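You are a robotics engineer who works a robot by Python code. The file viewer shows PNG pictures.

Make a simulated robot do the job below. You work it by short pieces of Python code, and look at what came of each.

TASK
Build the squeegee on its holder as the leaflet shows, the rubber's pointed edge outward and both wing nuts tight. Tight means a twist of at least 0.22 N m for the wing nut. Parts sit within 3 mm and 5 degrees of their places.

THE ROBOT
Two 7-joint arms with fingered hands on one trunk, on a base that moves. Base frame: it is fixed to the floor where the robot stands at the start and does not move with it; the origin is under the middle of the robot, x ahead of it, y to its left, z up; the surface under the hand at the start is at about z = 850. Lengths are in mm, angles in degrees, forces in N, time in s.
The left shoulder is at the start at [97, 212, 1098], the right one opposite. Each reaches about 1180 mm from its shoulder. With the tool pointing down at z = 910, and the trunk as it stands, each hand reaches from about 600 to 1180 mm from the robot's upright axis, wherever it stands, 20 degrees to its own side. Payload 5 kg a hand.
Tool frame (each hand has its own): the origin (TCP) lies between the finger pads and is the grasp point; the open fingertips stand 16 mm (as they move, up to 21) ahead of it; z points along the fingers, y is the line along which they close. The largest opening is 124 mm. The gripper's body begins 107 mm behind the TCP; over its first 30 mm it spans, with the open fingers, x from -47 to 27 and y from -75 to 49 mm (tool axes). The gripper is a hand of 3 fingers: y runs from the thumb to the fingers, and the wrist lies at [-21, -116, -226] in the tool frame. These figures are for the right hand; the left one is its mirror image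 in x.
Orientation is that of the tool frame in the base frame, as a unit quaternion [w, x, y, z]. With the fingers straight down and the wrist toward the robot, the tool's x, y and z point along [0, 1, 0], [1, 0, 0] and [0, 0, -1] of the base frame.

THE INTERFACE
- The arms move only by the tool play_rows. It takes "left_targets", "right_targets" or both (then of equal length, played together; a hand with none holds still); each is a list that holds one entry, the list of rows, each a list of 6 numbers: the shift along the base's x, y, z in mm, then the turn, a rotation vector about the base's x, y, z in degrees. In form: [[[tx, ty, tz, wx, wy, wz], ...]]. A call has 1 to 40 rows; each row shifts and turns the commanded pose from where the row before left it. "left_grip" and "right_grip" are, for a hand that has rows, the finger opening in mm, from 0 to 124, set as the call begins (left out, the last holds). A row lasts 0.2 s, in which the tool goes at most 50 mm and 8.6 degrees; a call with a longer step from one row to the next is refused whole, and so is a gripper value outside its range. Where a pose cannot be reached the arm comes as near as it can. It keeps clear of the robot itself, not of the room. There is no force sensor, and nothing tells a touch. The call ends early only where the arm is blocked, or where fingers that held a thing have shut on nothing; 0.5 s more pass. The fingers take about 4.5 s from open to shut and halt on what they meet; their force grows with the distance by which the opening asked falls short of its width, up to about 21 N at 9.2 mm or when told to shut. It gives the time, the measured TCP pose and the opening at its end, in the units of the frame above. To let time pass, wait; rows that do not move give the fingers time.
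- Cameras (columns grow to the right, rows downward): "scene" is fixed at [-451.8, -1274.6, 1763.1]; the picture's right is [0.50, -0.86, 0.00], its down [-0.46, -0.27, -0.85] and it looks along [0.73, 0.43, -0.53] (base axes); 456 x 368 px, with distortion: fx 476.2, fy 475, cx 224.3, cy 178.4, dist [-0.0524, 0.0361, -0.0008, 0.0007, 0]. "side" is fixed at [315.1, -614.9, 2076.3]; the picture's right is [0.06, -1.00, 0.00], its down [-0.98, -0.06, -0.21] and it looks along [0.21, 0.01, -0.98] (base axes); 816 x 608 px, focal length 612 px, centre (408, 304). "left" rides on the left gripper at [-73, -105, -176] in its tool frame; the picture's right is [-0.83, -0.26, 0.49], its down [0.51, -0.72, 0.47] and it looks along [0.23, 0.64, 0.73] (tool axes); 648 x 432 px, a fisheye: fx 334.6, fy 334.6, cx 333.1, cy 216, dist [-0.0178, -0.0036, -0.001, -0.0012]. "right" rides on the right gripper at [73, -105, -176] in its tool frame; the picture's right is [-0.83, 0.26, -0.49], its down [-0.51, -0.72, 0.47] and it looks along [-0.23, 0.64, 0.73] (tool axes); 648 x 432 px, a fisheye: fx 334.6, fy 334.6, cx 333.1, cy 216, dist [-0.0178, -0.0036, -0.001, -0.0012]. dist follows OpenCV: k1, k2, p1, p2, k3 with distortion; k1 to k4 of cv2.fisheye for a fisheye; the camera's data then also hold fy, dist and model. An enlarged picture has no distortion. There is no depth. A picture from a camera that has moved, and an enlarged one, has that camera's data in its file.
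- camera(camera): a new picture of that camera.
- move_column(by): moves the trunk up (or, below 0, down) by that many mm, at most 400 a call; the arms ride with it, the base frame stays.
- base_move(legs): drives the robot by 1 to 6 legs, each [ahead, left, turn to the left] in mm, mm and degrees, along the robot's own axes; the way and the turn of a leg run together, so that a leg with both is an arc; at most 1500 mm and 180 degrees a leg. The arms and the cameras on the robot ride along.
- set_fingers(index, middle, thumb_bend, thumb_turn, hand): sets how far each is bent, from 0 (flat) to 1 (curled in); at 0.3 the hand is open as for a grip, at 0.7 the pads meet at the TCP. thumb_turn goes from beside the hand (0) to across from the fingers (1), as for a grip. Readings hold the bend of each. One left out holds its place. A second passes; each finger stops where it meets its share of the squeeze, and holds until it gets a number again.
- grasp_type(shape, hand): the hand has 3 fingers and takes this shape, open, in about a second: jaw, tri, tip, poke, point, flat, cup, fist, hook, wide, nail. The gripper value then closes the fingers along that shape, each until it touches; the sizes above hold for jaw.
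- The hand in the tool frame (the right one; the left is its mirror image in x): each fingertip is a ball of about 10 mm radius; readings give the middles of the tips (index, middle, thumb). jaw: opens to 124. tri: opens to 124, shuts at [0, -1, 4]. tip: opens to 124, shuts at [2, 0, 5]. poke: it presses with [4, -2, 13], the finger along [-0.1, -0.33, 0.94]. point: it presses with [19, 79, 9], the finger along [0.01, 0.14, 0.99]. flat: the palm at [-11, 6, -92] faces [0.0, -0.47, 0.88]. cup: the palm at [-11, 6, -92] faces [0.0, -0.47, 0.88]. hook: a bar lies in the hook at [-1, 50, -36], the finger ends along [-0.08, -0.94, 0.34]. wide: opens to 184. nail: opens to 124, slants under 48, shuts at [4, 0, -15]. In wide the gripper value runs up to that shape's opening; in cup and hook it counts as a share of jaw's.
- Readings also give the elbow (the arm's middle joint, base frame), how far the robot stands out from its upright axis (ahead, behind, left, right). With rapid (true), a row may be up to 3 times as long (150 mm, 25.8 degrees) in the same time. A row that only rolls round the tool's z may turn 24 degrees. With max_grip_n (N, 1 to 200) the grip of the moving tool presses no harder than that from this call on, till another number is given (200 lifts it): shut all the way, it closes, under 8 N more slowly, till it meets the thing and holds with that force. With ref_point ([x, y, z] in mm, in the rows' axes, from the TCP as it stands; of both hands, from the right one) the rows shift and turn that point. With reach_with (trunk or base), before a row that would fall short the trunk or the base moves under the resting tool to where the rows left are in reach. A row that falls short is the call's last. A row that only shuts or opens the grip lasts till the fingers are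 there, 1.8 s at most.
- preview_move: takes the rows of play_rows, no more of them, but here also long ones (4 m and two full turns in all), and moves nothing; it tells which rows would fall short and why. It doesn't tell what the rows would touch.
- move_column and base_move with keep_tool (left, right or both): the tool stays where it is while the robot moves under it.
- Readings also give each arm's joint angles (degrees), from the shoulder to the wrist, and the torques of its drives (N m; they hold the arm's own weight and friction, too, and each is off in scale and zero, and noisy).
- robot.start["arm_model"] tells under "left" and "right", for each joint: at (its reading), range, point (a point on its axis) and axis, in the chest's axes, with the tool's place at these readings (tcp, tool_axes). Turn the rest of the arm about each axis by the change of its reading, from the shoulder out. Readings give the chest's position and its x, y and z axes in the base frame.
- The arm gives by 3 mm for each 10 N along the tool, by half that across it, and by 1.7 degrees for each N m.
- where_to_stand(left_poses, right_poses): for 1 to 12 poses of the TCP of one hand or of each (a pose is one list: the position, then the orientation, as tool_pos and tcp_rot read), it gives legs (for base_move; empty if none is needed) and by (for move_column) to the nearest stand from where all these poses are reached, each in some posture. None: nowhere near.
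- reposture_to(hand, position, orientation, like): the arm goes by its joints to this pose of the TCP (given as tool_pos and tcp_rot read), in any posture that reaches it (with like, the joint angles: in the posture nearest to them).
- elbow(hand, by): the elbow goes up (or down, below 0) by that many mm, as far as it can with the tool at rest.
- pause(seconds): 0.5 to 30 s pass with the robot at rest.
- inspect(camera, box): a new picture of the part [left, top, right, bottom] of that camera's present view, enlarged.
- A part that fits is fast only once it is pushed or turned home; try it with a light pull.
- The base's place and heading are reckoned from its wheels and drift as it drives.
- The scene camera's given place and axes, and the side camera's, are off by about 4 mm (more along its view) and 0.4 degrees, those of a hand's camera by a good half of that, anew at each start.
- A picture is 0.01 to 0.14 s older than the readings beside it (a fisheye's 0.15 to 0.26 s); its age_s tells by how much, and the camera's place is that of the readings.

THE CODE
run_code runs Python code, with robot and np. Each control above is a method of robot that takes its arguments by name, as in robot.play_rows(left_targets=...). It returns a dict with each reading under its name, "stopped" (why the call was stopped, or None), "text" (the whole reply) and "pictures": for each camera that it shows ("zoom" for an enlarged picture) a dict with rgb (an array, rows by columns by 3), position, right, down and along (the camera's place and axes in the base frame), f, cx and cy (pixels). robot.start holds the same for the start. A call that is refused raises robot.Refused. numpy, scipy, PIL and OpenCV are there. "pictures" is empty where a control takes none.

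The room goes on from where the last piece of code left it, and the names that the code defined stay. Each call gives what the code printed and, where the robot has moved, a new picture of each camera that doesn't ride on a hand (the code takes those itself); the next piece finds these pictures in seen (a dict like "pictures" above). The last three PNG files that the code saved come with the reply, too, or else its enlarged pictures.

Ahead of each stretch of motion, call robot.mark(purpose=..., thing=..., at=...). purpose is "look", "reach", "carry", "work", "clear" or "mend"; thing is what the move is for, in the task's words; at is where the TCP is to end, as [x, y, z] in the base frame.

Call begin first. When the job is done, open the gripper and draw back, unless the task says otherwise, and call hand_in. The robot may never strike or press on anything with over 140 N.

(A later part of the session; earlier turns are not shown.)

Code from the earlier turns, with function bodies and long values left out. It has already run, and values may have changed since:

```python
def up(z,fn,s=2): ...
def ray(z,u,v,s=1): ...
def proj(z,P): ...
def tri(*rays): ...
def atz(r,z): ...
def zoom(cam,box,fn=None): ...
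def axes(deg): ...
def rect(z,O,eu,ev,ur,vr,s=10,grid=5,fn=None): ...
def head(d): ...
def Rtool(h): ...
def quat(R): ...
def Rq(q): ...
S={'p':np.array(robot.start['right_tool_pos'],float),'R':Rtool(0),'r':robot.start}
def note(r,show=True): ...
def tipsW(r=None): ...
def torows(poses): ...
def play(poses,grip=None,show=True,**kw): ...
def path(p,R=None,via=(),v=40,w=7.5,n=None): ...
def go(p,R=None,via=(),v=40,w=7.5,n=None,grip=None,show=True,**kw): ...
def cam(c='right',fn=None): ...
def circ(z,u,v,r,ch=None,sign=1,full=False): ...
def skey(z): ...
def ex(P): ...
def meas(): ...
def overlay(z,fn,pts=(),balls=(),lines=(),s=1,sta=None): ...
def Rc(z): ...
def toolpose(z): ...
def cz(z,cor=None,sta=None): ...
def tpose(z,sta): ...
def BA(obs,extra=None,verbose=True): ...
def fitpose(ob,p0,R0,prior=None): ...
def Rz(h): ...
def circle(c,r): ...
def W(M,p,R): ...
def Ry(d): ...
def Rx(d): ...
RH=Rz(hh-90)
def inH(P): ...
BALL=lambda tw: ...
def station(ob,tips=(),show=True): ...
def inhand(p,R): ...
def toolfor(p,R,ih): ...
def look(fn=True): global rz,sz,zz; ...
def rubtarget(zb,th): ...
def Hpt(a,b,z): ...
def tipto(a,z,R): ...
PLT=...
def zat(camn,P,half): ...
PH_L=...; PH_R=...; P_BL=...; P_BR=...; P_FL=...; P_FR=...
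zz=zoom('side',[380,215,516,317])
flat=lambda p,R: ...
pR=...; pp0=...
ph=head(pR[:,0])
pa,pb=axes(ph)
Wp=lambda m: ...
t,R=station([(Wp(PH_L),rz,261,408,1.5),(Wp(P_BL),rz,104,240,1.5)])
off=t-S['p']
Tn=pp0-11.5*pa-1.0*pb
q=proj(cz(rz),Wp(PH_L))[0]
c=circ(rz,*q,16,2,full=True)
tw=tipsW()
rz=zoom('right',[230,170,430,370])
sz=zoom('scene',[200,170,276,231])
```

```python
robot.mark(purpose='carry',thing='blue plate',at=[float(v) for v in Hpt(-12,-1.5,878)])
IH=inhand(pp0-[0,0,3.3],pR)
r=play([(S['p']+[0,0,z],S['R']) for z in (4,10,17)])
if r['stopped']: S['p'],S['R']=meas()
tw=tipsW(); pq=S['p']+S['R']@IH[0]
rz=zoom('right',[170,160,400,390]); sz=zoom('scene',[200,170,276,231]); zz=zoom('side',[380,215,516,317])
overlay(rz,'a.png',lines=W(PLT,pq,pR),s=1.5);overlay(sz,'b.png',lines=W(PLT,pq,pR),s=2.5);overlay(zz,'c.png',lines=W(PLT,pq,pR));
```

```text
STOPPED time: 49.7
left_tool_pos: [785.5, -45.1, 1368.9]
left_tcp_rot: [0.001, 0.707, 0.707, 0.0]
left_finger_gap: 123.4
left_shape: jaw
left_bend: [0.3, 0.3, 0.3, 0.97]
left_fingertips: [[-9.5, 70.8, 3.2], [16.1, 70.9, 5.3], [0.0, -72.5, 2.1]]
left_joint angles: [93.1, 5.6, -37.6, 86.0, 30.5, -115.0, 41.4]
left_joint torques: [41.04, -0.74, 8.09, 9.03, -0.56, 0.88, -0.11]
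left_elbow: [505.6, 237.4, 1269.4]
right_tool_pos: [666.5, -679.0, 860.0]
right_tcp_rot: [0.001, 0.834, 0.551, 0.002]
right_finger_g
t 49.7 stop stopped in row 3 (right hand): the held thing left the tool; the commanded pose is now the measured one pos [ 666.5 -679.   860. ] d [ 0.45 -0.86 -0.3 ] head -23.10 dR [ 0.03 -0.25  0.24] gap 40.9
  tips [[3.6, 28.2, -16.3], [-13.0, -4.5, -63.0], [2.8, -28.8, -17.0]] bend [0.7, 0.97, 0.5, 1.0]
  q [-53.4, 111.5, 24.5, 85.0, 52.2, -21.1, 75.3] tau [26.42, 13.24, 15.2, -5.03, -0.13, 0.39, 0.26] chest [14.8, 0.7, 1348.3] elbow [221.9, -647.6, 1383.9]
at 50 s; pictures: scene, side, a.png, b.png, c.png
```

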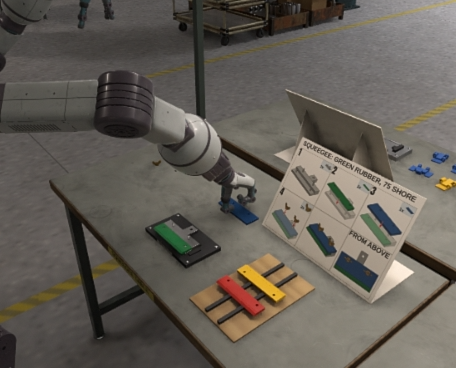

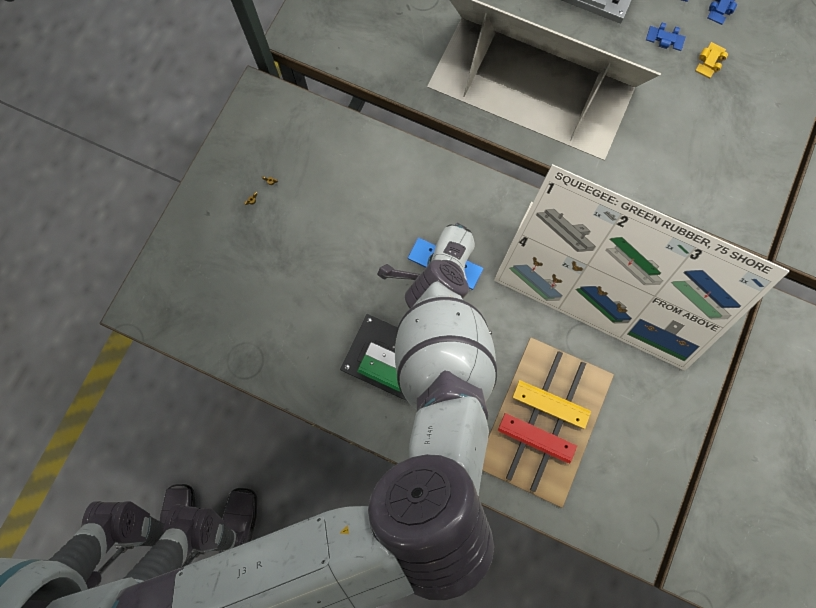

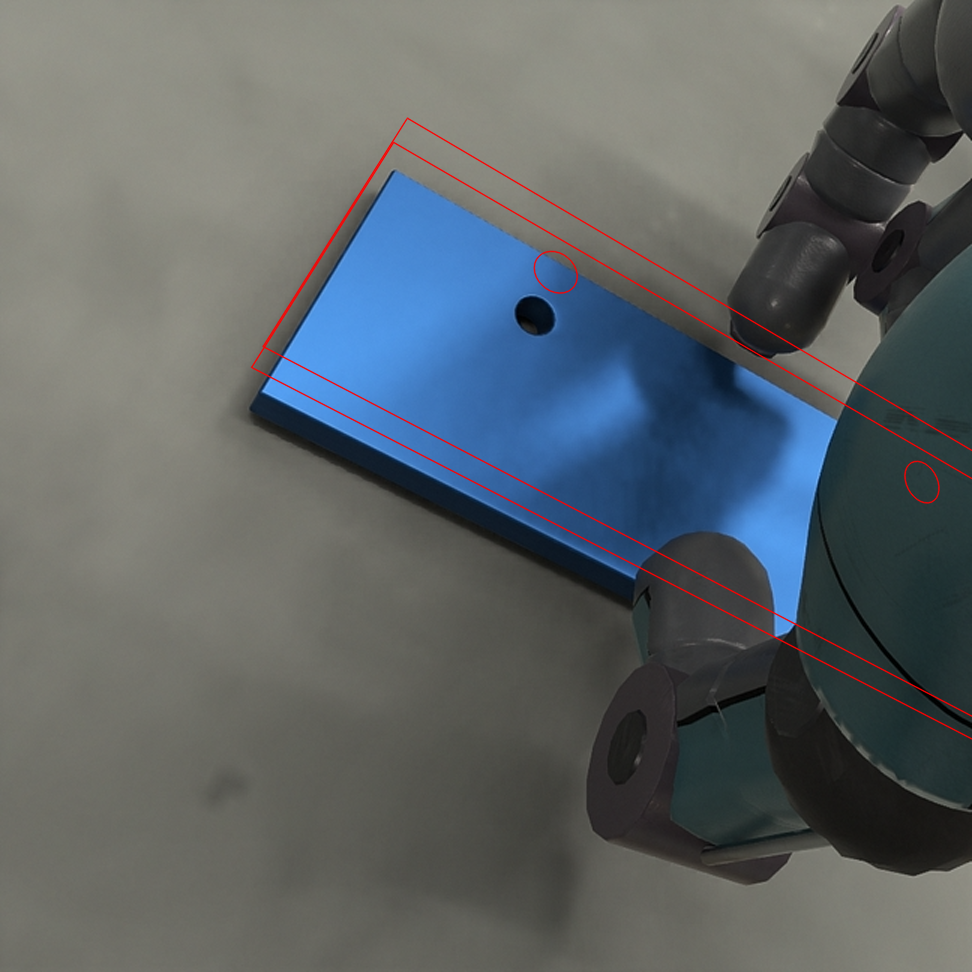

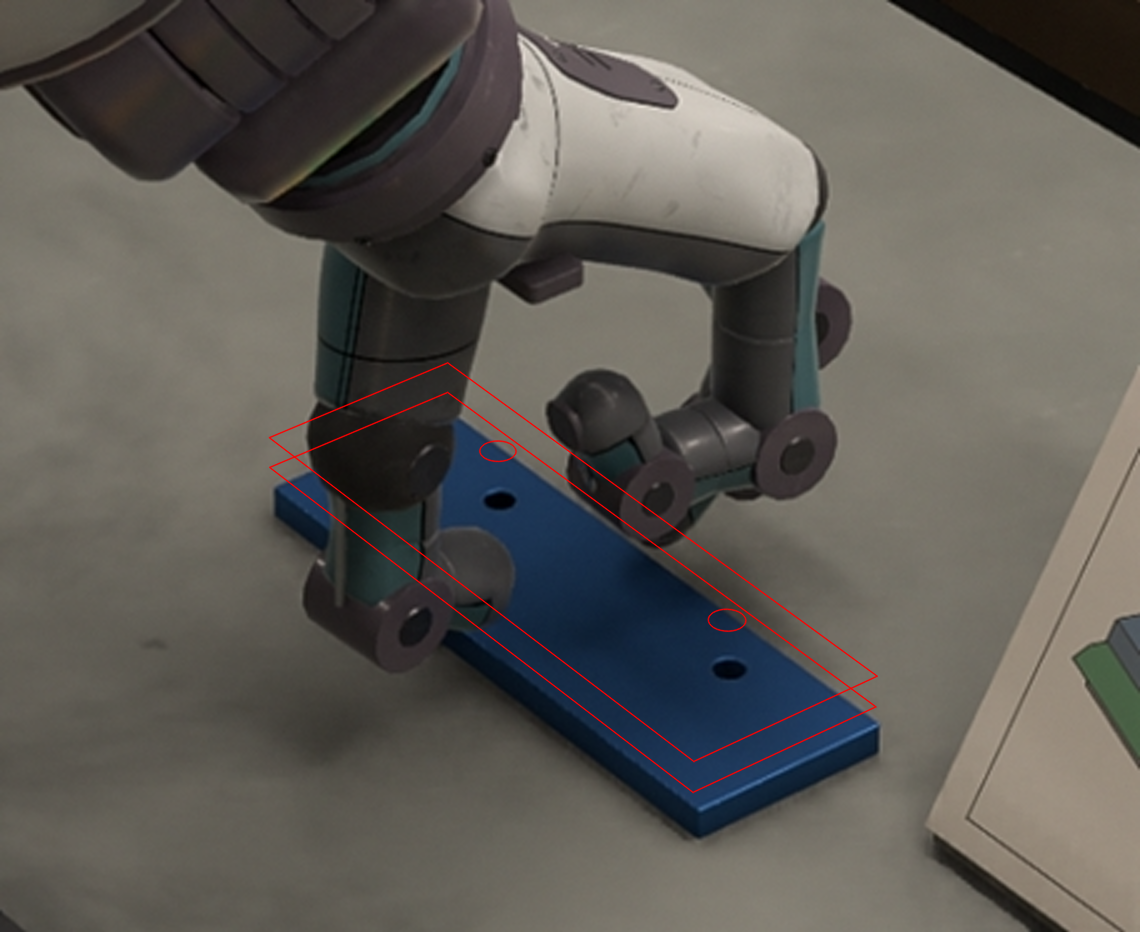

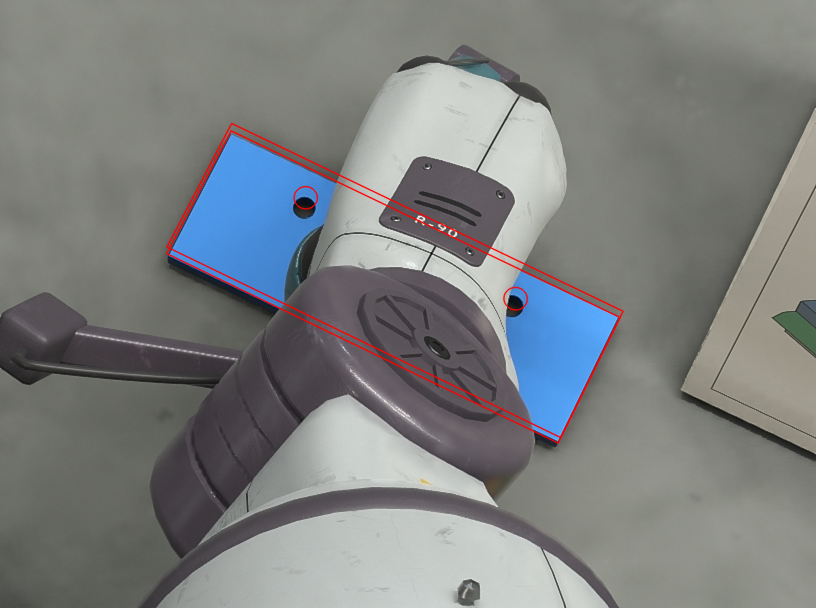

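```python
pp0,pR=fitpose([(PH_L,sz,*circ(sz,200,200,5.5,2),1),(PH_R,sz,*circ(sz,292,267.6,5.5,2),1),(PH_L,zz,*circ(zz,304,207,11,2),1),(P_FL,zz,169,255,1),(P_BR,zz,619,317.5,1)],pp0,pR,flat)
ph=head(pR[:,0]);pa,pb=axes(ph);print(pp0,ph)
t,R=station([(Wp(PH_L),rz,535,315,1.5),(Wp(P_BL),rz,396,170,1.5),(Wp(P_FL),rz,261,391,1.5)]); off=t-S['p']
z=zoom('side',[330,90,570,270],'a.png'); s=zoom('scene',[190,110,310,230]); up(s,'b.png')
print(inH([atz(ray(cz(cam('side')),u,v),850.7) for u,v in [(247,67),(500,185),(101,323),(655,585)]]),inH(pp0))
```

```text
fit res mm [ 0.06 -0.2  -0.13 -0.28  0.28 -0.16 -0.01  0.29 -0.08  0.1  -0.11 -0.01  0.01]
[ 678.61 -681.91  858.71] -22.858104030103615
station [ 1.75  2.06  1.07  0.   -0.01  0.01] res [ 0.25 -0.14 -0.22 -0.06 -0.14  0.01] 
 true-cmd [-0.52  1.11  0.87] [ 0.04  0.24 -0.07]
[[ 460.55  594.73  850.7 ]
 [ 437.13  -26.75  850.7 ]
 [-176.54  593.    850.7 ]
 [-176.24 -597.59  850.7 ]] [[240.04   8.08 858.71]]
at 50 s; pictures: a.png, b.png
```

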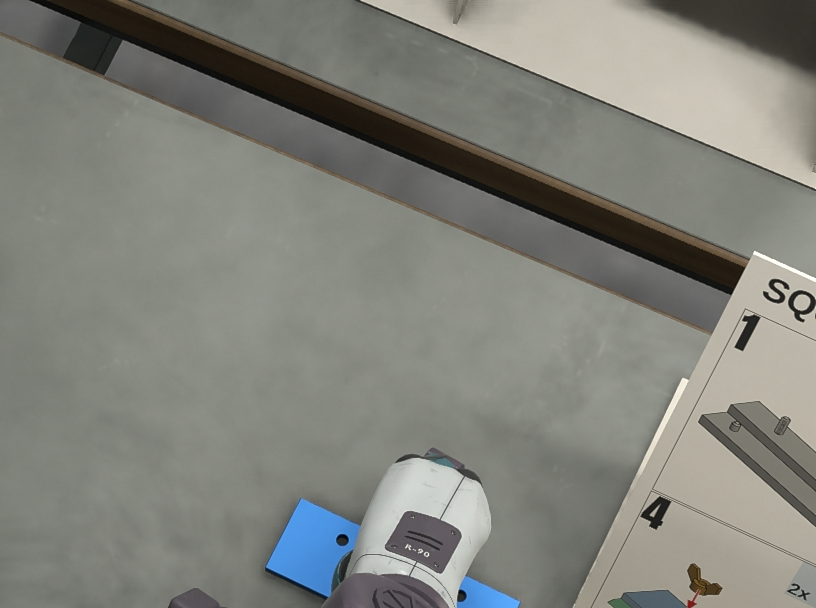

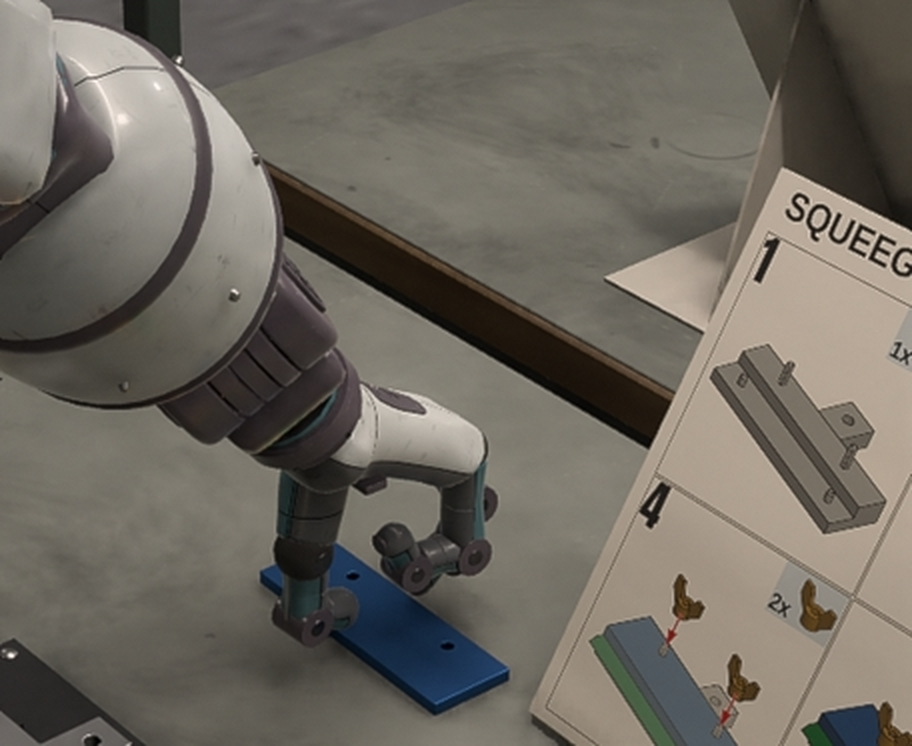

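```python
Tg=pp0-11.7*pa+2.5*pb; Tg[2]=865.4
robot.mark(purpose='mend',thing='blue plate',at=[float(v) for v in Tg])
Rj=Rz(ph-.1)@Ry(-1.0)@Rtool(0)
go(Tg-off+[0,0,17],Rj,n=3,grip=70,max_grip_n=200)
note(robot.grasp_type(shape='jaw',hand='right'))
go(Tg-off+[0,0,2],Rj,n=12,grip=54)
print((tipsW()-pp0)@pR)
go(Tg-off+[0,0,-6],Rj,n=2)
print((tipsW()-pp0)@pR)
play([(S['p'],S['R'])]*5,grip=0,max_grip_n=200)
tw=tipsW(); print((tw-pp0)@pR)
rz=zoom('right',[170,160,400,390]); sz=zoom('scene',[200,170,276,231])
overlay(rz,'a.png',balls=BALL(tw),s=1.5);overlay(sz,'b.png',lines=W(PLT,pp0,pR),balls=BALL(tw),s=2.5);
```

```text
t 51.0 stop None pos [ 667.6 -678.1  882.8] d [-1.72 -1.93  1.27] head -23.26 dR [ 0.04 -0.   -0.3 ] gap 70.3
  tips [[-0.3, 44.4, 3.1], [-13.5, -4.2, -57.0], [-0.3, -45.4, 3.4]] bend [0.48, 0.93, 0.48, 1.0]
  q [-49.9, 110.2, 23.9, 87.0, 52.1, -23.2, 74.0] tau [25.9, 16.3, 16.38, -4.02, -0.36, 0.48, 0.28] chest [14.9, 0.5, 1348.4] elbow [207.5, -652.1, 1388.5]
t 51.9 stop None pos [ 667.6 -678.1  882.8] d [-1.72 -1.93  1.27] head -23.26 dR [ 0.04 -0.   -0.3 ] gap 115.6
  tips [[9.0, 67.1, 4.5], [-14.5, 64.4, 6.3], [0.3, -70.6, 1.3]] bend [0.32, 0.34, 0.33, 0.98]
  q [-49.9, 110.2, 23.8, 87.0, 52.2, -23.1, 73.9] tau [25.49, 15.01, 15.94, -4.75, -0.56, 0.48, 0.39] chest [14.7, 0.6, 1348.4] elbow [207.5, -652.1, 1388.5]
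t 55.9 stop None pos [ 667.6 -677.1  868.4] d [-1.72 -0.93  1.87] head -23.26 dR [ 0.04 -0.   -0.3 ] gap 54.3
  tips [[10.3, 37.4, 4.6], [-16.9, 35.7, 5.2], [0.3, -38.1, 3.5]] bend [0.52, 0.53, 0.52, 1.0]
  q [-52.9, 110.8, 25.3, 86.1, 50.0, -22.3, 76.5] tau [25.63, 13.32, 16.28, -3.82, -0.32, 0.29, 0.3] chest [14.7, 0.6, 1348.4] elbow [215.4, -650.8, 1382.8]
[[ 25.52  10.2    5.74]
 [ 23.65 -16.99   5.09]
 [-50.05   0.72   5.53]]
t 56.8 stop None pos [ 669.2 -675.7  865.7] d [-0.12  0.47  7.17] head -23.16 dR [ 0.2   0.38 -0.2 ] gap 54.7
  tips [[10.3, 37.4, 4.6], [-16.9, 35.7, 5.2], [-0.6, -38.5, 2.7]] bend [0.52, 0.53, 0.5, 1.0]
  q [-53.4, 111.8, 24.8, 85.1, 51.5, -21.4, 76.1] tau [18.76, 11.46, 10.87, -1.83, -0.01, 0.09, 0.34] chest [12.4, 1.7, 1349.6] elbow [225.3, -650.3, 1382.4]
[[ 26.41  12.18   2.77]
 [ 24.57 -15.02   2.13]
 [-49.56   1.67   3.9 ]]
t 58.7 stop None pos [ 668.8 -675.1  867.6] d [-0.52  1.07  9.07] head -23.16 dR [ 0.42  0.67 -0.2 ] gap 44.9
  tips [[9.4, 27.7, 5.4], [-14.8, 28.4, 4.5], [-1.4, -36.7, 4.0]] bend [0.58, 0.57, 0.55, 1.0]
  q [-53.0, 112.0, 24.3, 85.2, 52.5, -21.4, 75.5] tau [19.29, 12.27, 11.76, -3.94, -0.55, 0.32, 0.23] chest [12.2, 1.9, 1349.4] elbow [221.9, -654.2, 1386.1]
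[[ 16.08  11.73   3.61]
 [ 16.65 -12.47   4.46]
 [-48.38   1.27   4.74]]
at 59 s; pictures: scene, side, a.png, b.png
```

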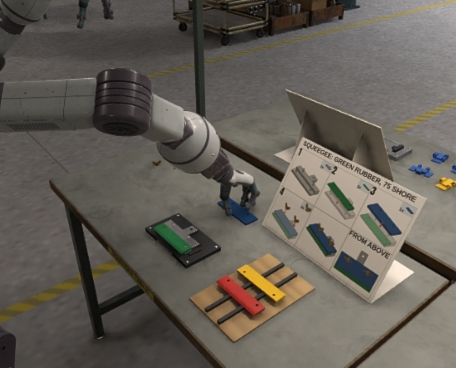

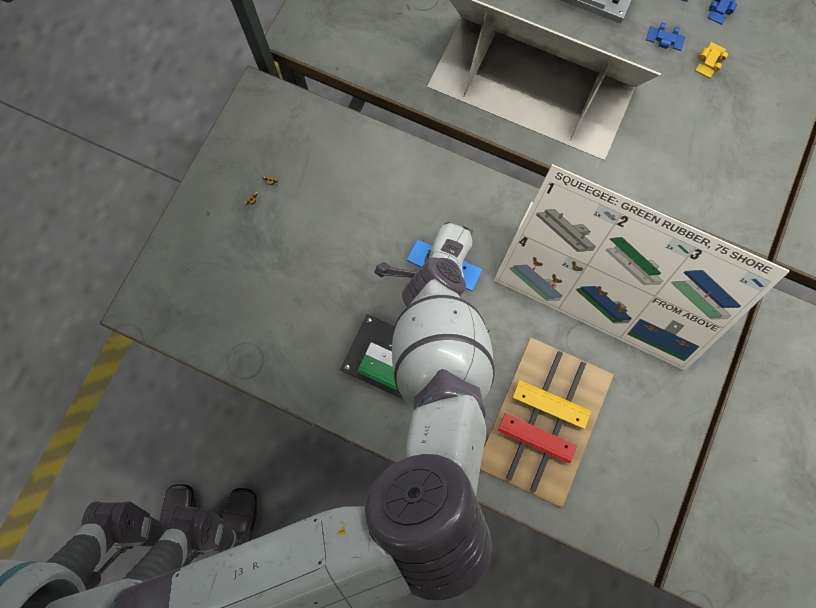

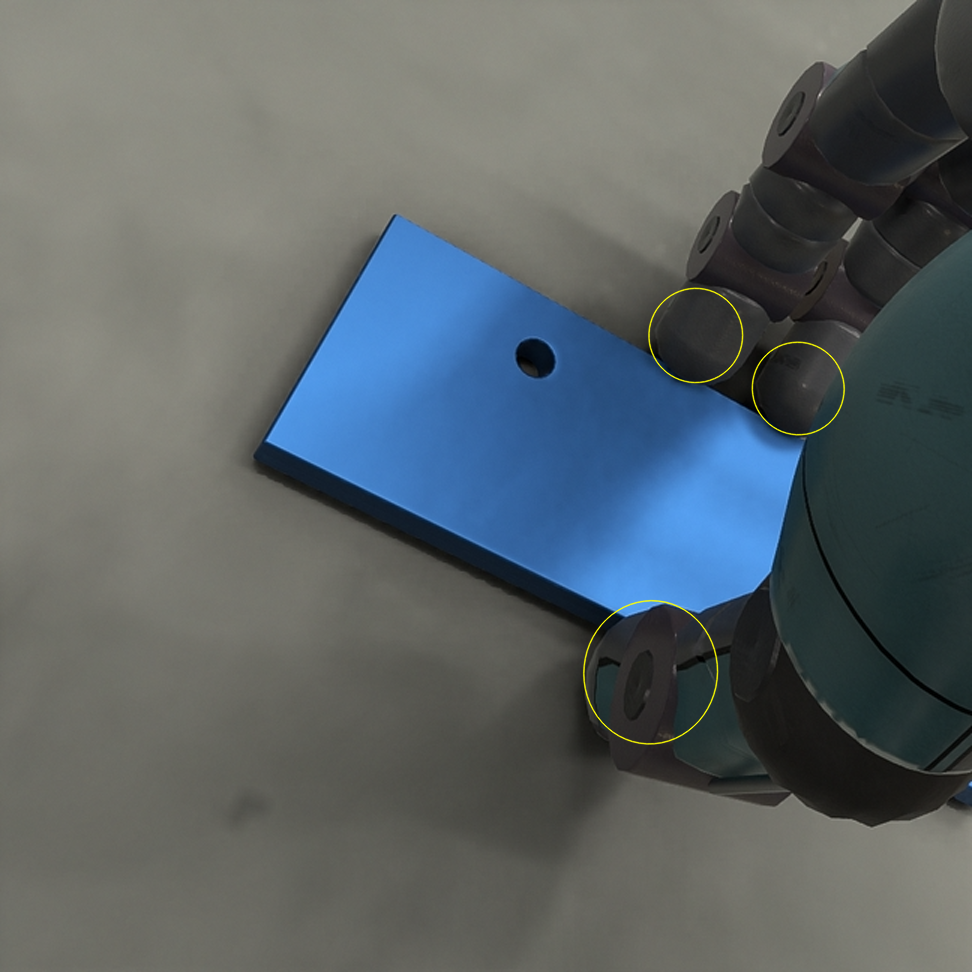

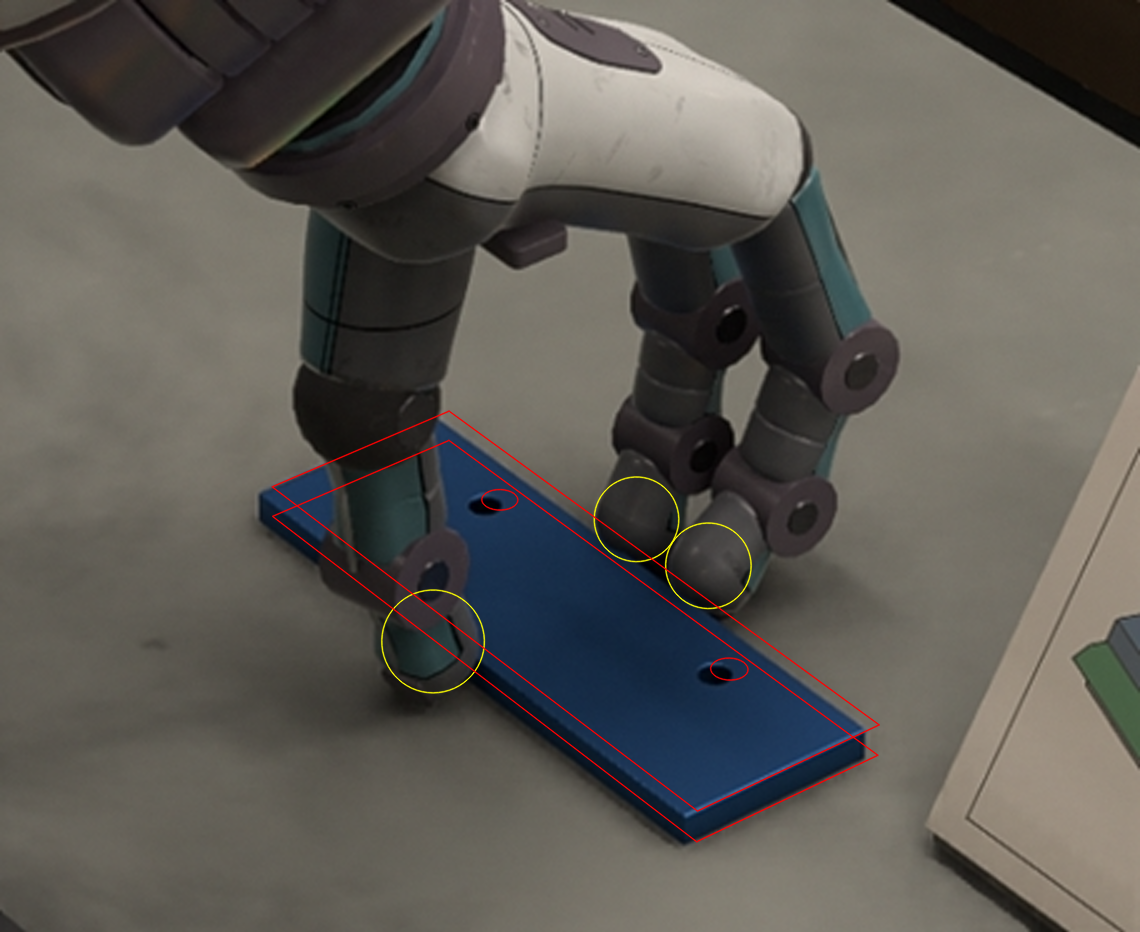

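```python
zz=zoom('side',[380,215,516,317])
pp0,pR=fitpose([(PH_L,sz,*circ(sz,194.5,202,5.5,2),1),(PH_R,sz,*circ(sz,286,269.5,5.5,2),1)],pp0,pR,flat)
ph=head(pR[:,0]);pa,pb=axes(ph);print(pp0,ph)
c0=circ(rz,535/1.5,358/1.5,13,2); rz0=rz
t,R=station([(Wp(PH_L),rz,*c0,1),(Wp(P_BL),rz,397,214,1.5),(Wp(P_FL),rz,266,442,1.5)])
print((t+np.array(S['r']['right_fingertips'])@R.T-pp0)@pR)
r=play([(S['p']+[0,0,z],S['R']) for z in (2.5,5)])
if r['stopped']: S['p'],S['R']=meas()
rz=zoom('right',[170,160,400,390]); sz=zoom('scene',[200,170,276,231])
c1=circ(rz,*c0,13,2); print(c0,c1)
print((tipsW()-pp0)@pR)
overlay(rz,'a.png',s=1.5);overlay(sz,'b.png',lines=W(PLT,pp0,pR),s=2.5);
```

```text
fit res mm [ 0.03  0.06 -0.03 -0.06  0.    0.    0.01]
[ 674.86 -680.4   858.75] -22.616098733745055
station [ 0.03  1.11 -0.22 -0.01  0.01  0.01] res [ 0.22 -0.17 -0.17  0.24 -0.14 -0.08] 
 true-cmd [-1.62  2.33  8.42] [ 0.39  0.71 -0.21]
[[ 18.68  12.44   2.91]
 [ 19.14 -11.77   3.78]
 [-45.83   2.26   4.08]]
t 59.6 stop None pos [ 668.4 -677.   867.1] d [-0.92 -0.83  3.57] head -23.16 dR [ 0.01  0.25 -0.2 ] gap 44.3
  tips [[9.4, 27.7, 5.4], [-14.8, 28.4, 4.5], [-0.7, -36.3, 2.2]] bend [0.58, 0.58, 0.56, 1.0]
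  q [-53.1, 111.2, 25.1, 85.7, 50.6, -21.9, 76.3] tau [24.77, 13.87, 15.77, -5.69, -0.28, 0.1, 0.24] chest [14.0, 0.1, 1349.3] elbow [218.9, -651.8, 1382.5]
(356.927734375, 238.97349548339844) (354.863037109375, 238.34420776367188)
[[ 20.59   9.79   3.3 ]
 [ 21.04 -14.42   4.25]
 [-43.54   0.3    5.67]]
at 60 s; pictures: scene, side, a.png, b.png
```

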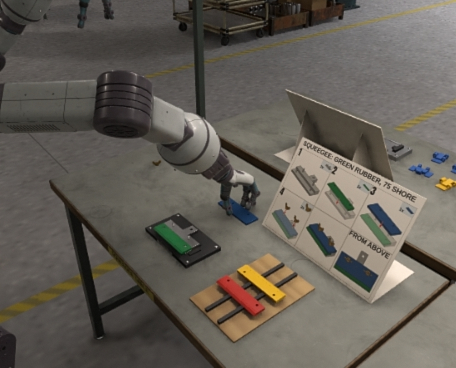

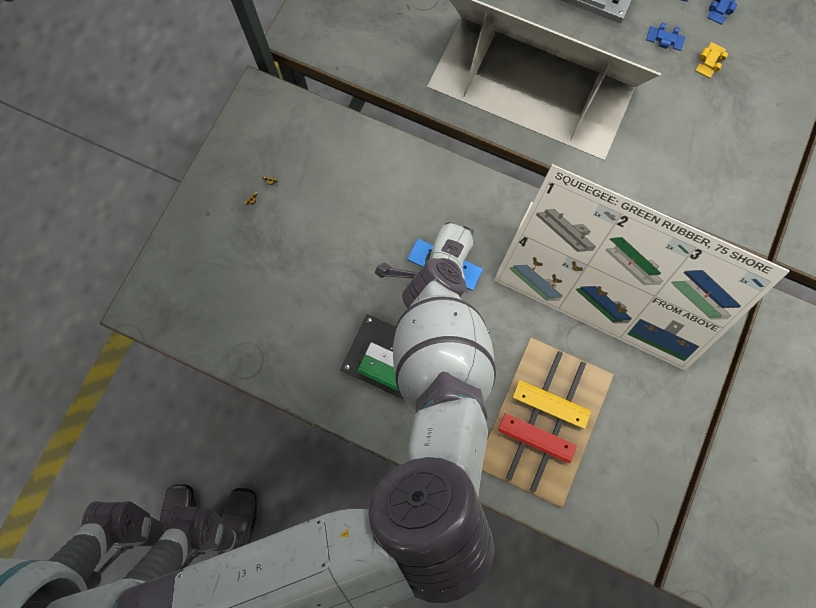

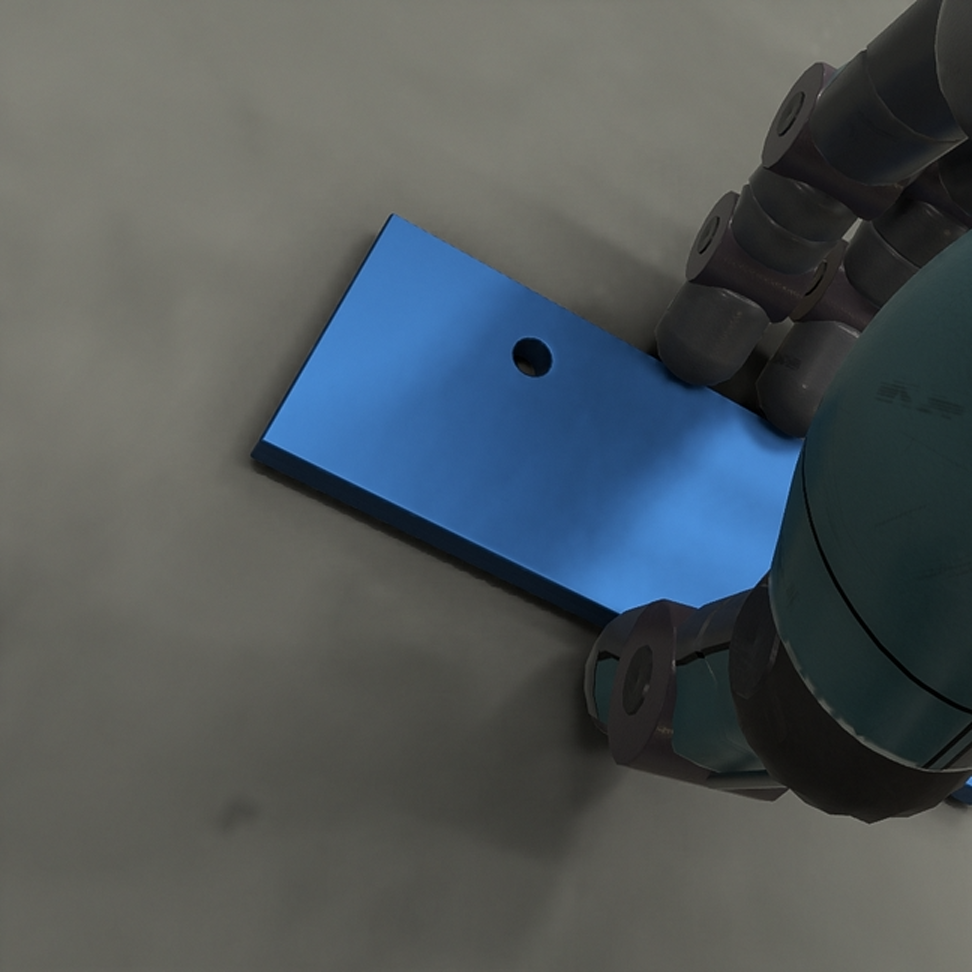

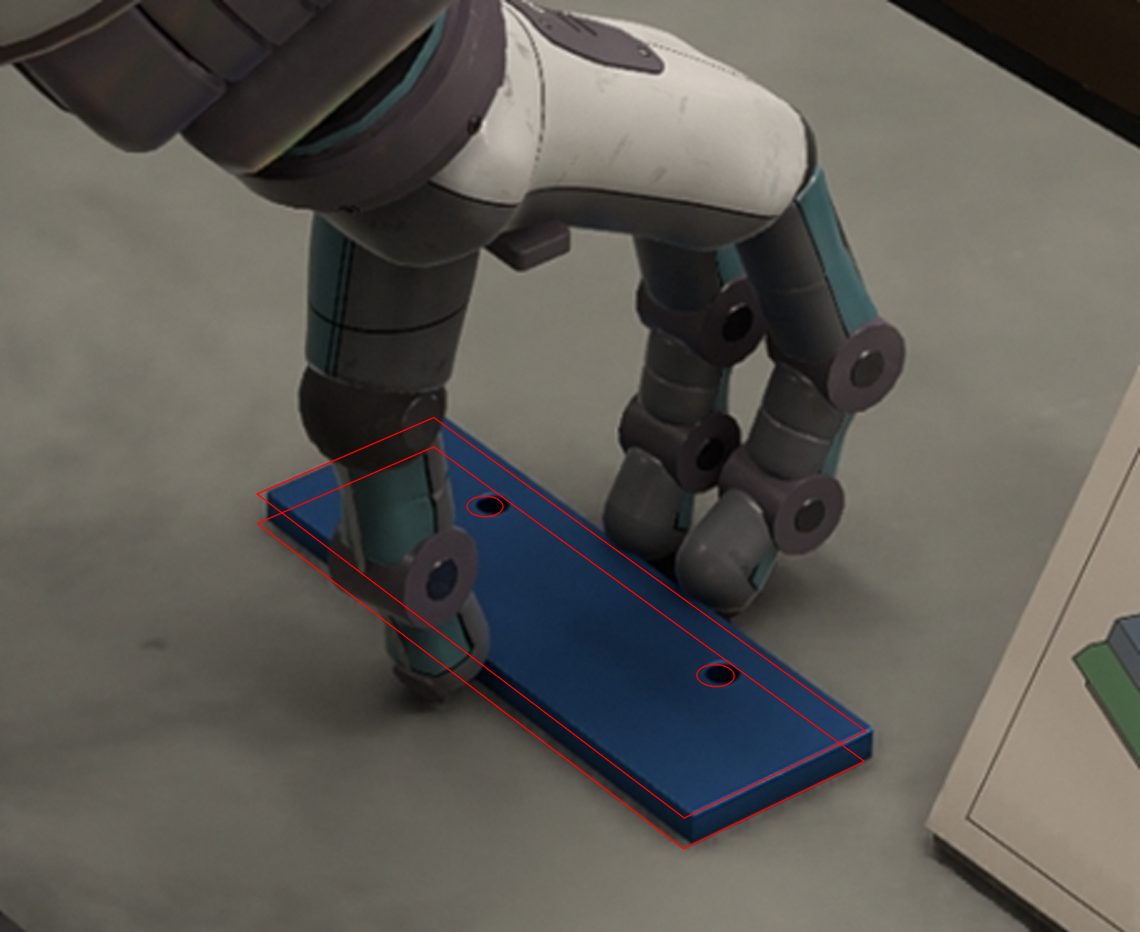

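```python
r=play([(S['p']+[0,0,z],S['R']) for z in (2,4.5,8)])
if r['stopped']: S['p'],S['R']=meas()
rz=zoom('right',[170,160,400,390]); sz=zoom('scene',[200,170,276,231])
print((tipsW()-pp0)@pR)
overlay(rz,'a.png',s=1.5);overlay(sz,'b.png',lines=W(PLT,pp0,pR),s=2.5);
c2=circ(rz,*c1,13,2); print(c1,c2)
```

```text
STOPPED time: 60.8
left_tool_pos: [784.6, -44.2, 1368.9]
left_tcp_rot: [0.001, 0.708, 0.706, 0.0]
left_finger_gap: 123.4
left_shape: jaw
left_bend: [0.3, 0.3, 0.3, 0.97]
left_fingertips: [[-9.5, 70.8, 3.2], [16.1, 70.9, 5.3], [0.0, -72.5, 2.1]]
left_joint angles: [93.1, 5.6, -37.5, 86.0, 30.5, -115.0, 41.4]
left_joint torques: [40.41, -0.35, 10.23, 8.74, -0.56, 0.9, 0.12]
left_elbow: [504.9, 233.7, 1273.7]
right_tool_pos: [668.7, -678.2, 872.8]
right_tcp_rot: [0.008, 0.835, 0.551, 0.005]
right_finger_ga
t 60.8 stop stopped in row 3 (right hand): the held thing left the tool; the commanded pose is now the measured one pos [ 668.7 -678.2  872.8] d [-0.62 -2.03  1.27] head -23.16 dR [-0.06 -0.06 -0.2 ] gap 33.3
  tips [[7.9, 22.0, 4.5], [-15.7, 25.7, 5.8], [0.7, -25.7, 3.2]] bend [0.63, 0.6, 0.58, 1.0]
  q [-52.0, 110.7, 24.8, 86.2, 50.6, -22.4, 75.8] tau [25.08, 15.39, 15.62, -3.99, -0.51, 0.6, 0.3] chest [14.7, -0.2, 1348.8] elbow [212.2, -654.3, 1385.9]
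[[ 15.62   7.36   9.96]
 [ 19.12 -16.28   8.74]
 [-32.16   0.61  10.37]]
(354.863037109375, 238.34420776367188) (345.2215576171875, 242.60792541503906)
at 61 s; pictures: scene, side, a.png, b.png
```

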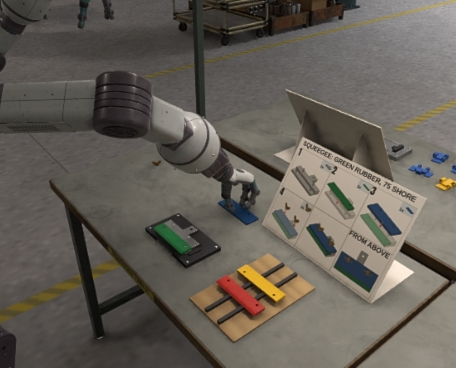

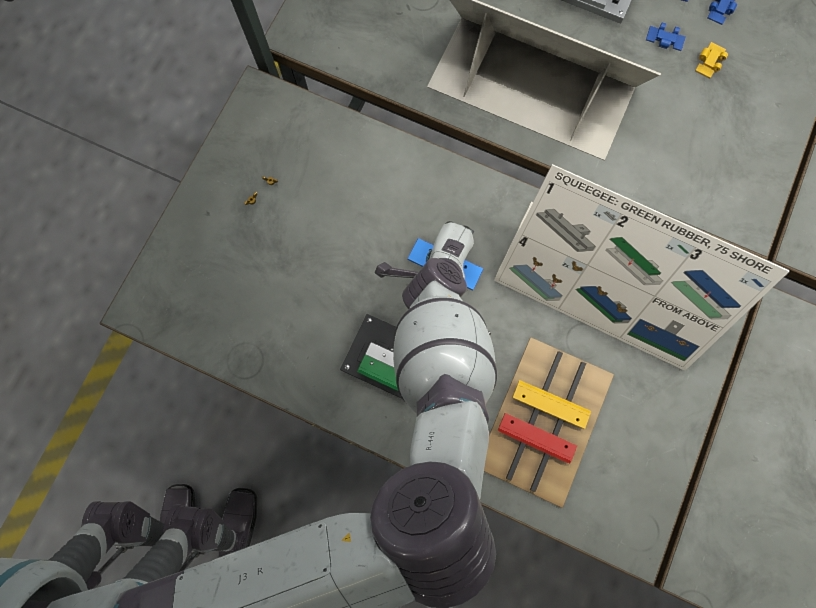

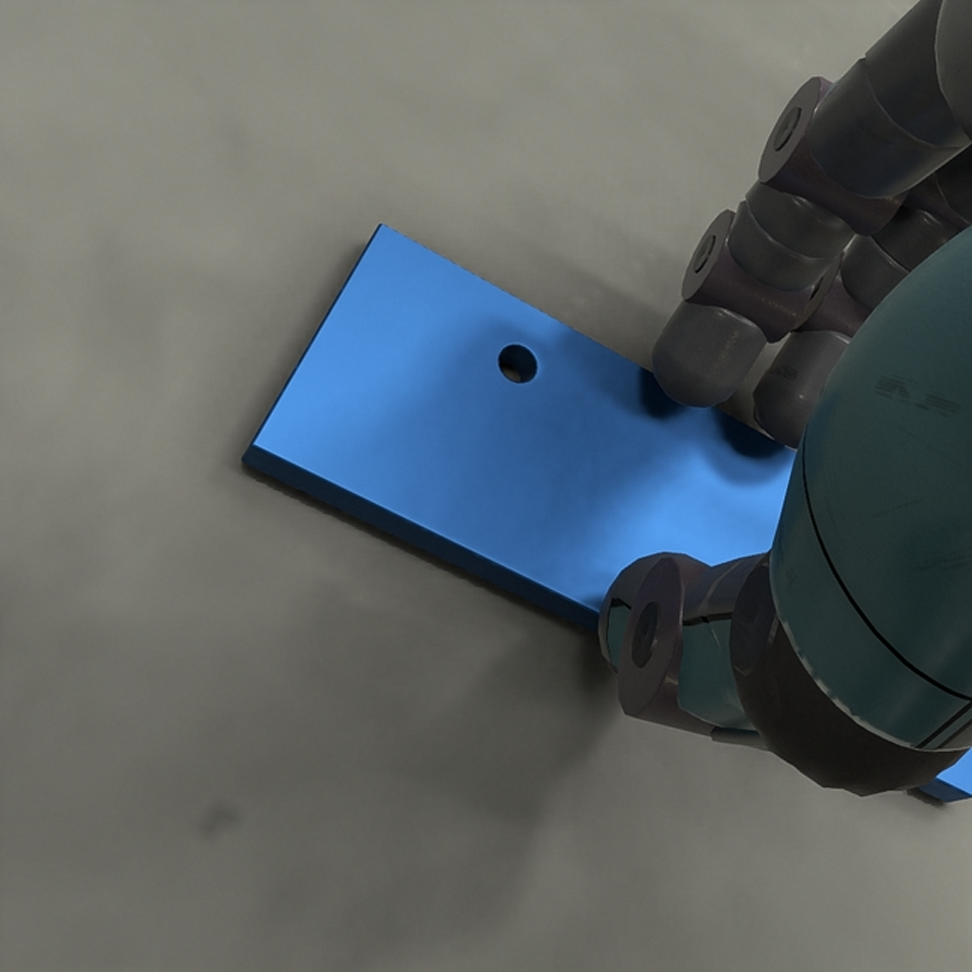

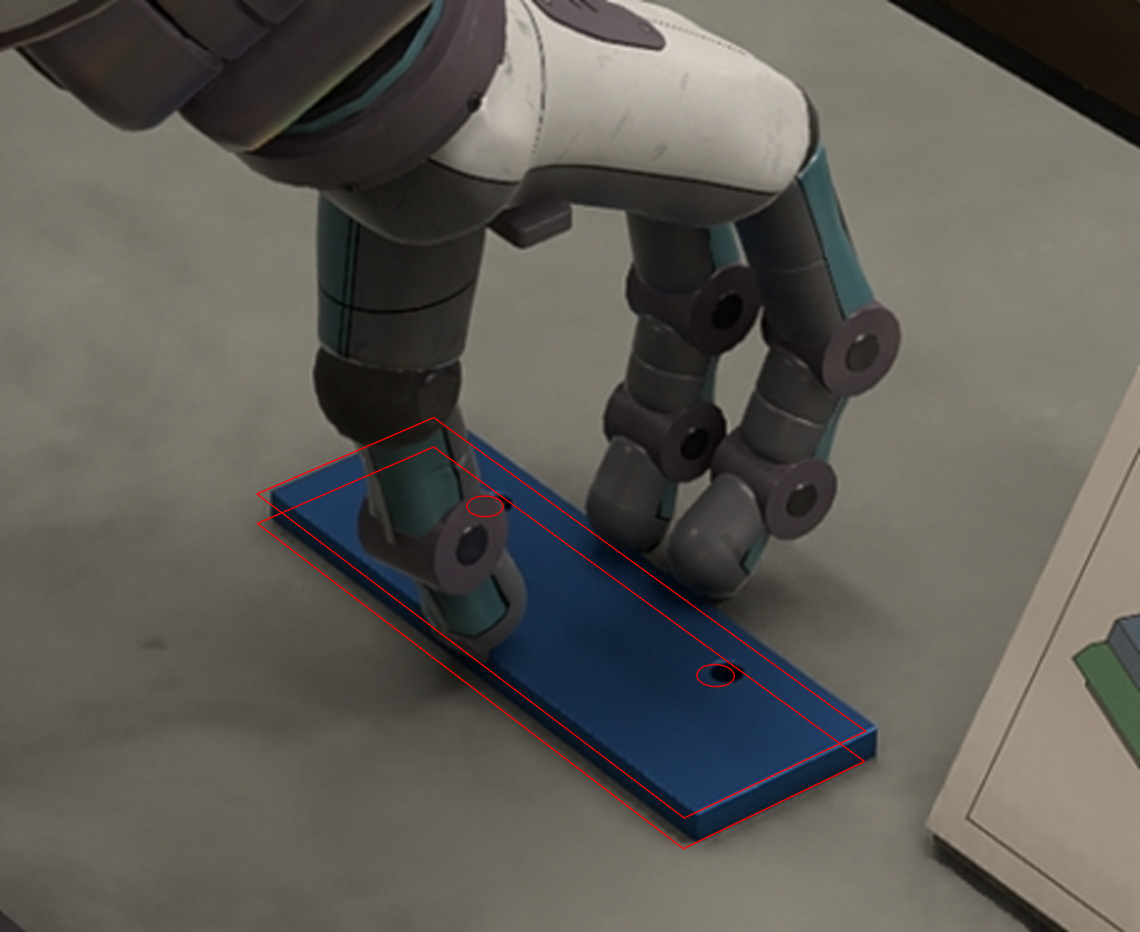

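```python
S['p'],S['R']=meas()
pp0,pR=fitpose([(PH_L,sz,*circ(sz,199,201.5,5.5,2),1),(PH_R,sz,*circ(sz,291,269,5.5,2),1),(P_BR,sz,877,728,2.5),(P_FR,sz,698,812,2.5),(P_FL,sz,272,492,2.5)][1:],pp0,pR,flat)
ph=head(pR[:,0]);pa,pb=axes(ph);print(pp0,ph)
t,R=station([(Wp(PH_L),rz,*c2,1),(Wp(P_BL),rz,381,224,1.5),(Wp(P_FL),rz,253,444,1.5)]); off=t-S['p']
c=cz(z)
E=[atz(ray(c,u,v),851) for u,v in [(0,31),(355,181),(712,331)]]; print('own edge',inH(E))
E2=[atz(ray(c,u,v),851) for u,v in [(150,0),(750,259)]]; print('other top edge if same height',inH(E2))
cs=cz(s); print(inH([atz(ray(cs,u,v,2),851) for u,v in [(287,237),(648,447),(272,166),(671,399)]]))
Rk=RH@Ry(9)@Rtool(0)
for b0 in (50,120):
    print(b0,robot.preview_move(right_targets=[torows([(Hpt(428,b0,866),RH@Rtool(0)),(Hpt(430,b0,860),Rk),(Hpt(430,b0,890),Rk)])])['text'])
overlay(z,'a.png',lines=[[Hpt(440,-100,851),Hpt(440,400,851)]]);
```

```text
fit res mm [-0.01 -0.38  0.12  0.04 -0.03  0.45 -0.07 -0.13 -0.01 -0.03 -0.08]
[ 677.42 -681.94  858.75] -22.660424548697392
station [ 0.98  1.37  0.95 -0.   -0.01  0.  ] res [ 0.2  -0.21 -0.02 -0.03 -0.24  0.12] 
 true-cmd [ 0.13  1.81 -0.07] [ 0.08  0.09 -0.08]
own edge [[ 465.99  393.36  851.  ]
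 [ 465.91  139.77  851.  ]
 [ 466.36 -107.02  851.  ]]
other top edge if same height [[ 527.1   314.09  851.  ]
 [ 521.85 -110.69  851.  ]]
[[463.74 382.95 851.  ]
 [464.94  49.24 851.  ]
 [520.09 469.86 851.  ]
 [513.39  78.97 851.  ]]
50 right hand would fall short: row 1, 2, 3 (row 1: joint 1, 5 at its end (1 is at the shoulder); short by 42.0 mm and 1.0 degrees; the last pose is in reach with the trunk moved by -50.0 mm; with reach_with the robot looks for a place from which the rows are in reach)
right fingertips at the last pose, as now bent (base frame): [[894.0, -710.0, 883.0], [889.0, -733.0, 881.0], [847.0, -701.0, 891.0]]
120 right hand would fall short: row 1, 2, 3 (row 1: joint 1 at its end (1 is at the shoulder); short by 41.0 mm and 0.0 degrees; another posture of the arm reaches the last pose; with reach_with the robot looks for a place from which the rows are in reach)
right fingertips at the last pose, as now bent (base frame): [[919.0, -645.0, 883.0], [914.0, -668.0, 881.0], [872.0, -635.0, 891.0]]
at 61 s; pictures: scene, side, a.png
```

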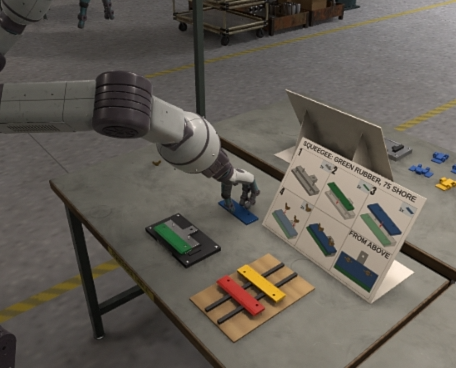

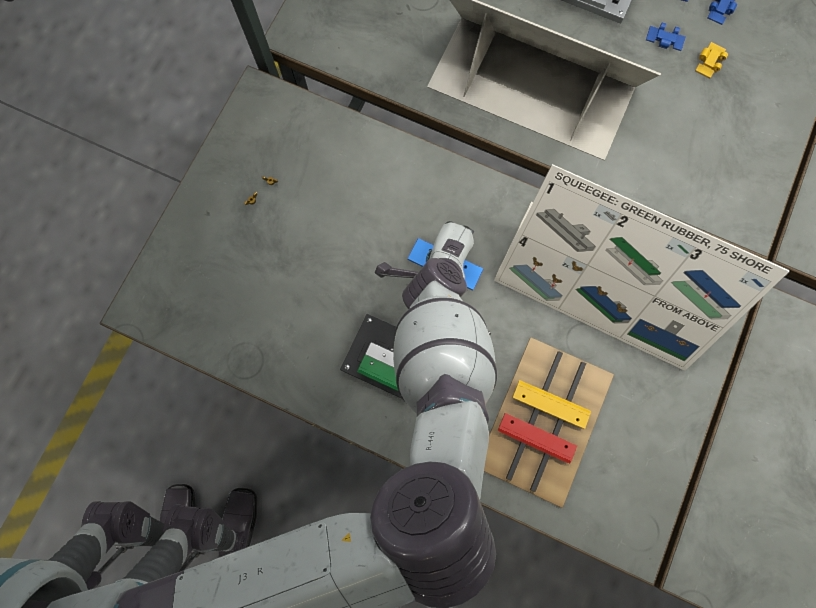

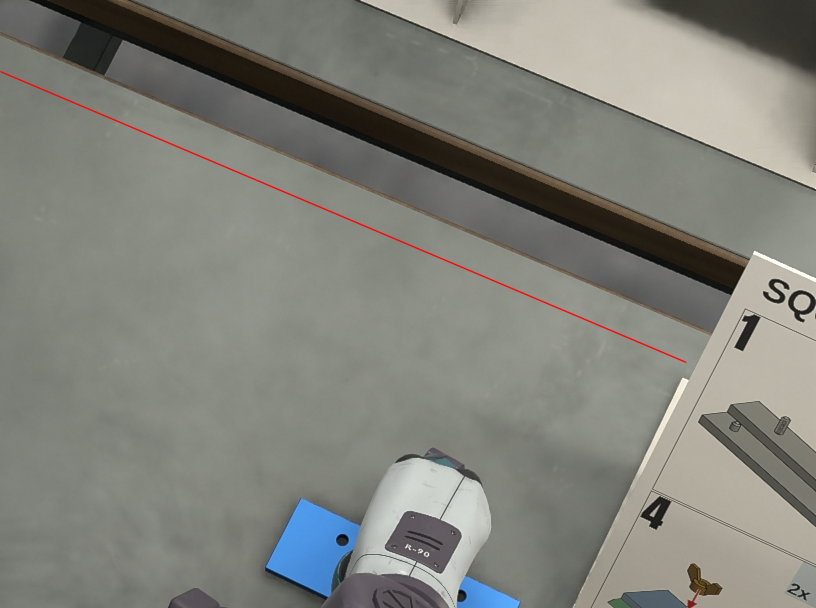

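```python
robot.mark(purpose='mend',thing='blue plate',at=[float(v) for v in Hpt(451,60,868)])
play([(S['p'],S['R'])],grip=56)
note(robot.move_column(by=-130,keep_tool='right'))
for b0 in (60,120):
    print(b0,robot.preview_move(right_targets=[torows([(Hpt(451,b0,867),RH@Rtool(0)),(Hpt(453,b0,860),Rk),(Hpt(450,b0,890),Rk),(Hpt(-10,2,915),Rk),(Hpt(-10,2,895),RH@Rtool(0))])])['text'])
```

```text
t 62.0 stop None pos [ 668.8 -678.2  873.1] d [0.1 0.  0.3] head -23.16 dR [ 0.03  0.16 -0.  ] gap 54.2
  tips [[8.7, 36.0, 4.8], [-15.9, 38.1, 4.7], [0.3, -38.5, 3.3]] bend [0.52, 0.52, 0.53, 1.0]
  q [-51.9, 110.7, 24.8, 86.2, 50.8, -22.4, 75.7] tau [25.13, 14.78, 14.99, -3.39, -0.26, 0.43, 0.24] chest [14.6, -0.2, 1348.8] elbow [215.3, -655.3, 1386.0]
t 65.1 stop None pos [ 669.1 -678.8  873.7] d [ 0.4 -0.6  0.9] head -23.26 dR [ 0.06 -0.1  -0.09] gap 54.1
  tips [[8.7, 36.0, 4.8], [-15.9, 38.1, 4.7], [0.3, -38.5, 3.3]] bend [0.52, 0.52, 0.53, 1.0]
  q [-8.6, 91.6, 24.6, 99.1, 61.2, -46.4, 47.3] tau [18.56, 29.72, 21.5, -1.37, -0.41, 1.13, 0.26] chest [62.6, -0.2, 1212.1] elbow [125.0, -691.5, 1203.2]
60 every row is in reach
right fingertips at the last pose, as now bent (base frame): [[481.0, -603.0, 890.0], [472.0, -625.0, 890.0], [408.0, -583.0, 892.0]]
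120 every row is in reach
right fingertips at the last pose, as now bent (base frame): [[481.0, -603.0, 890.0], [472.0, -625.0, 890.0], [408.0, -583.0, 892.0]]
at 65 s; pictures: scene, side
```

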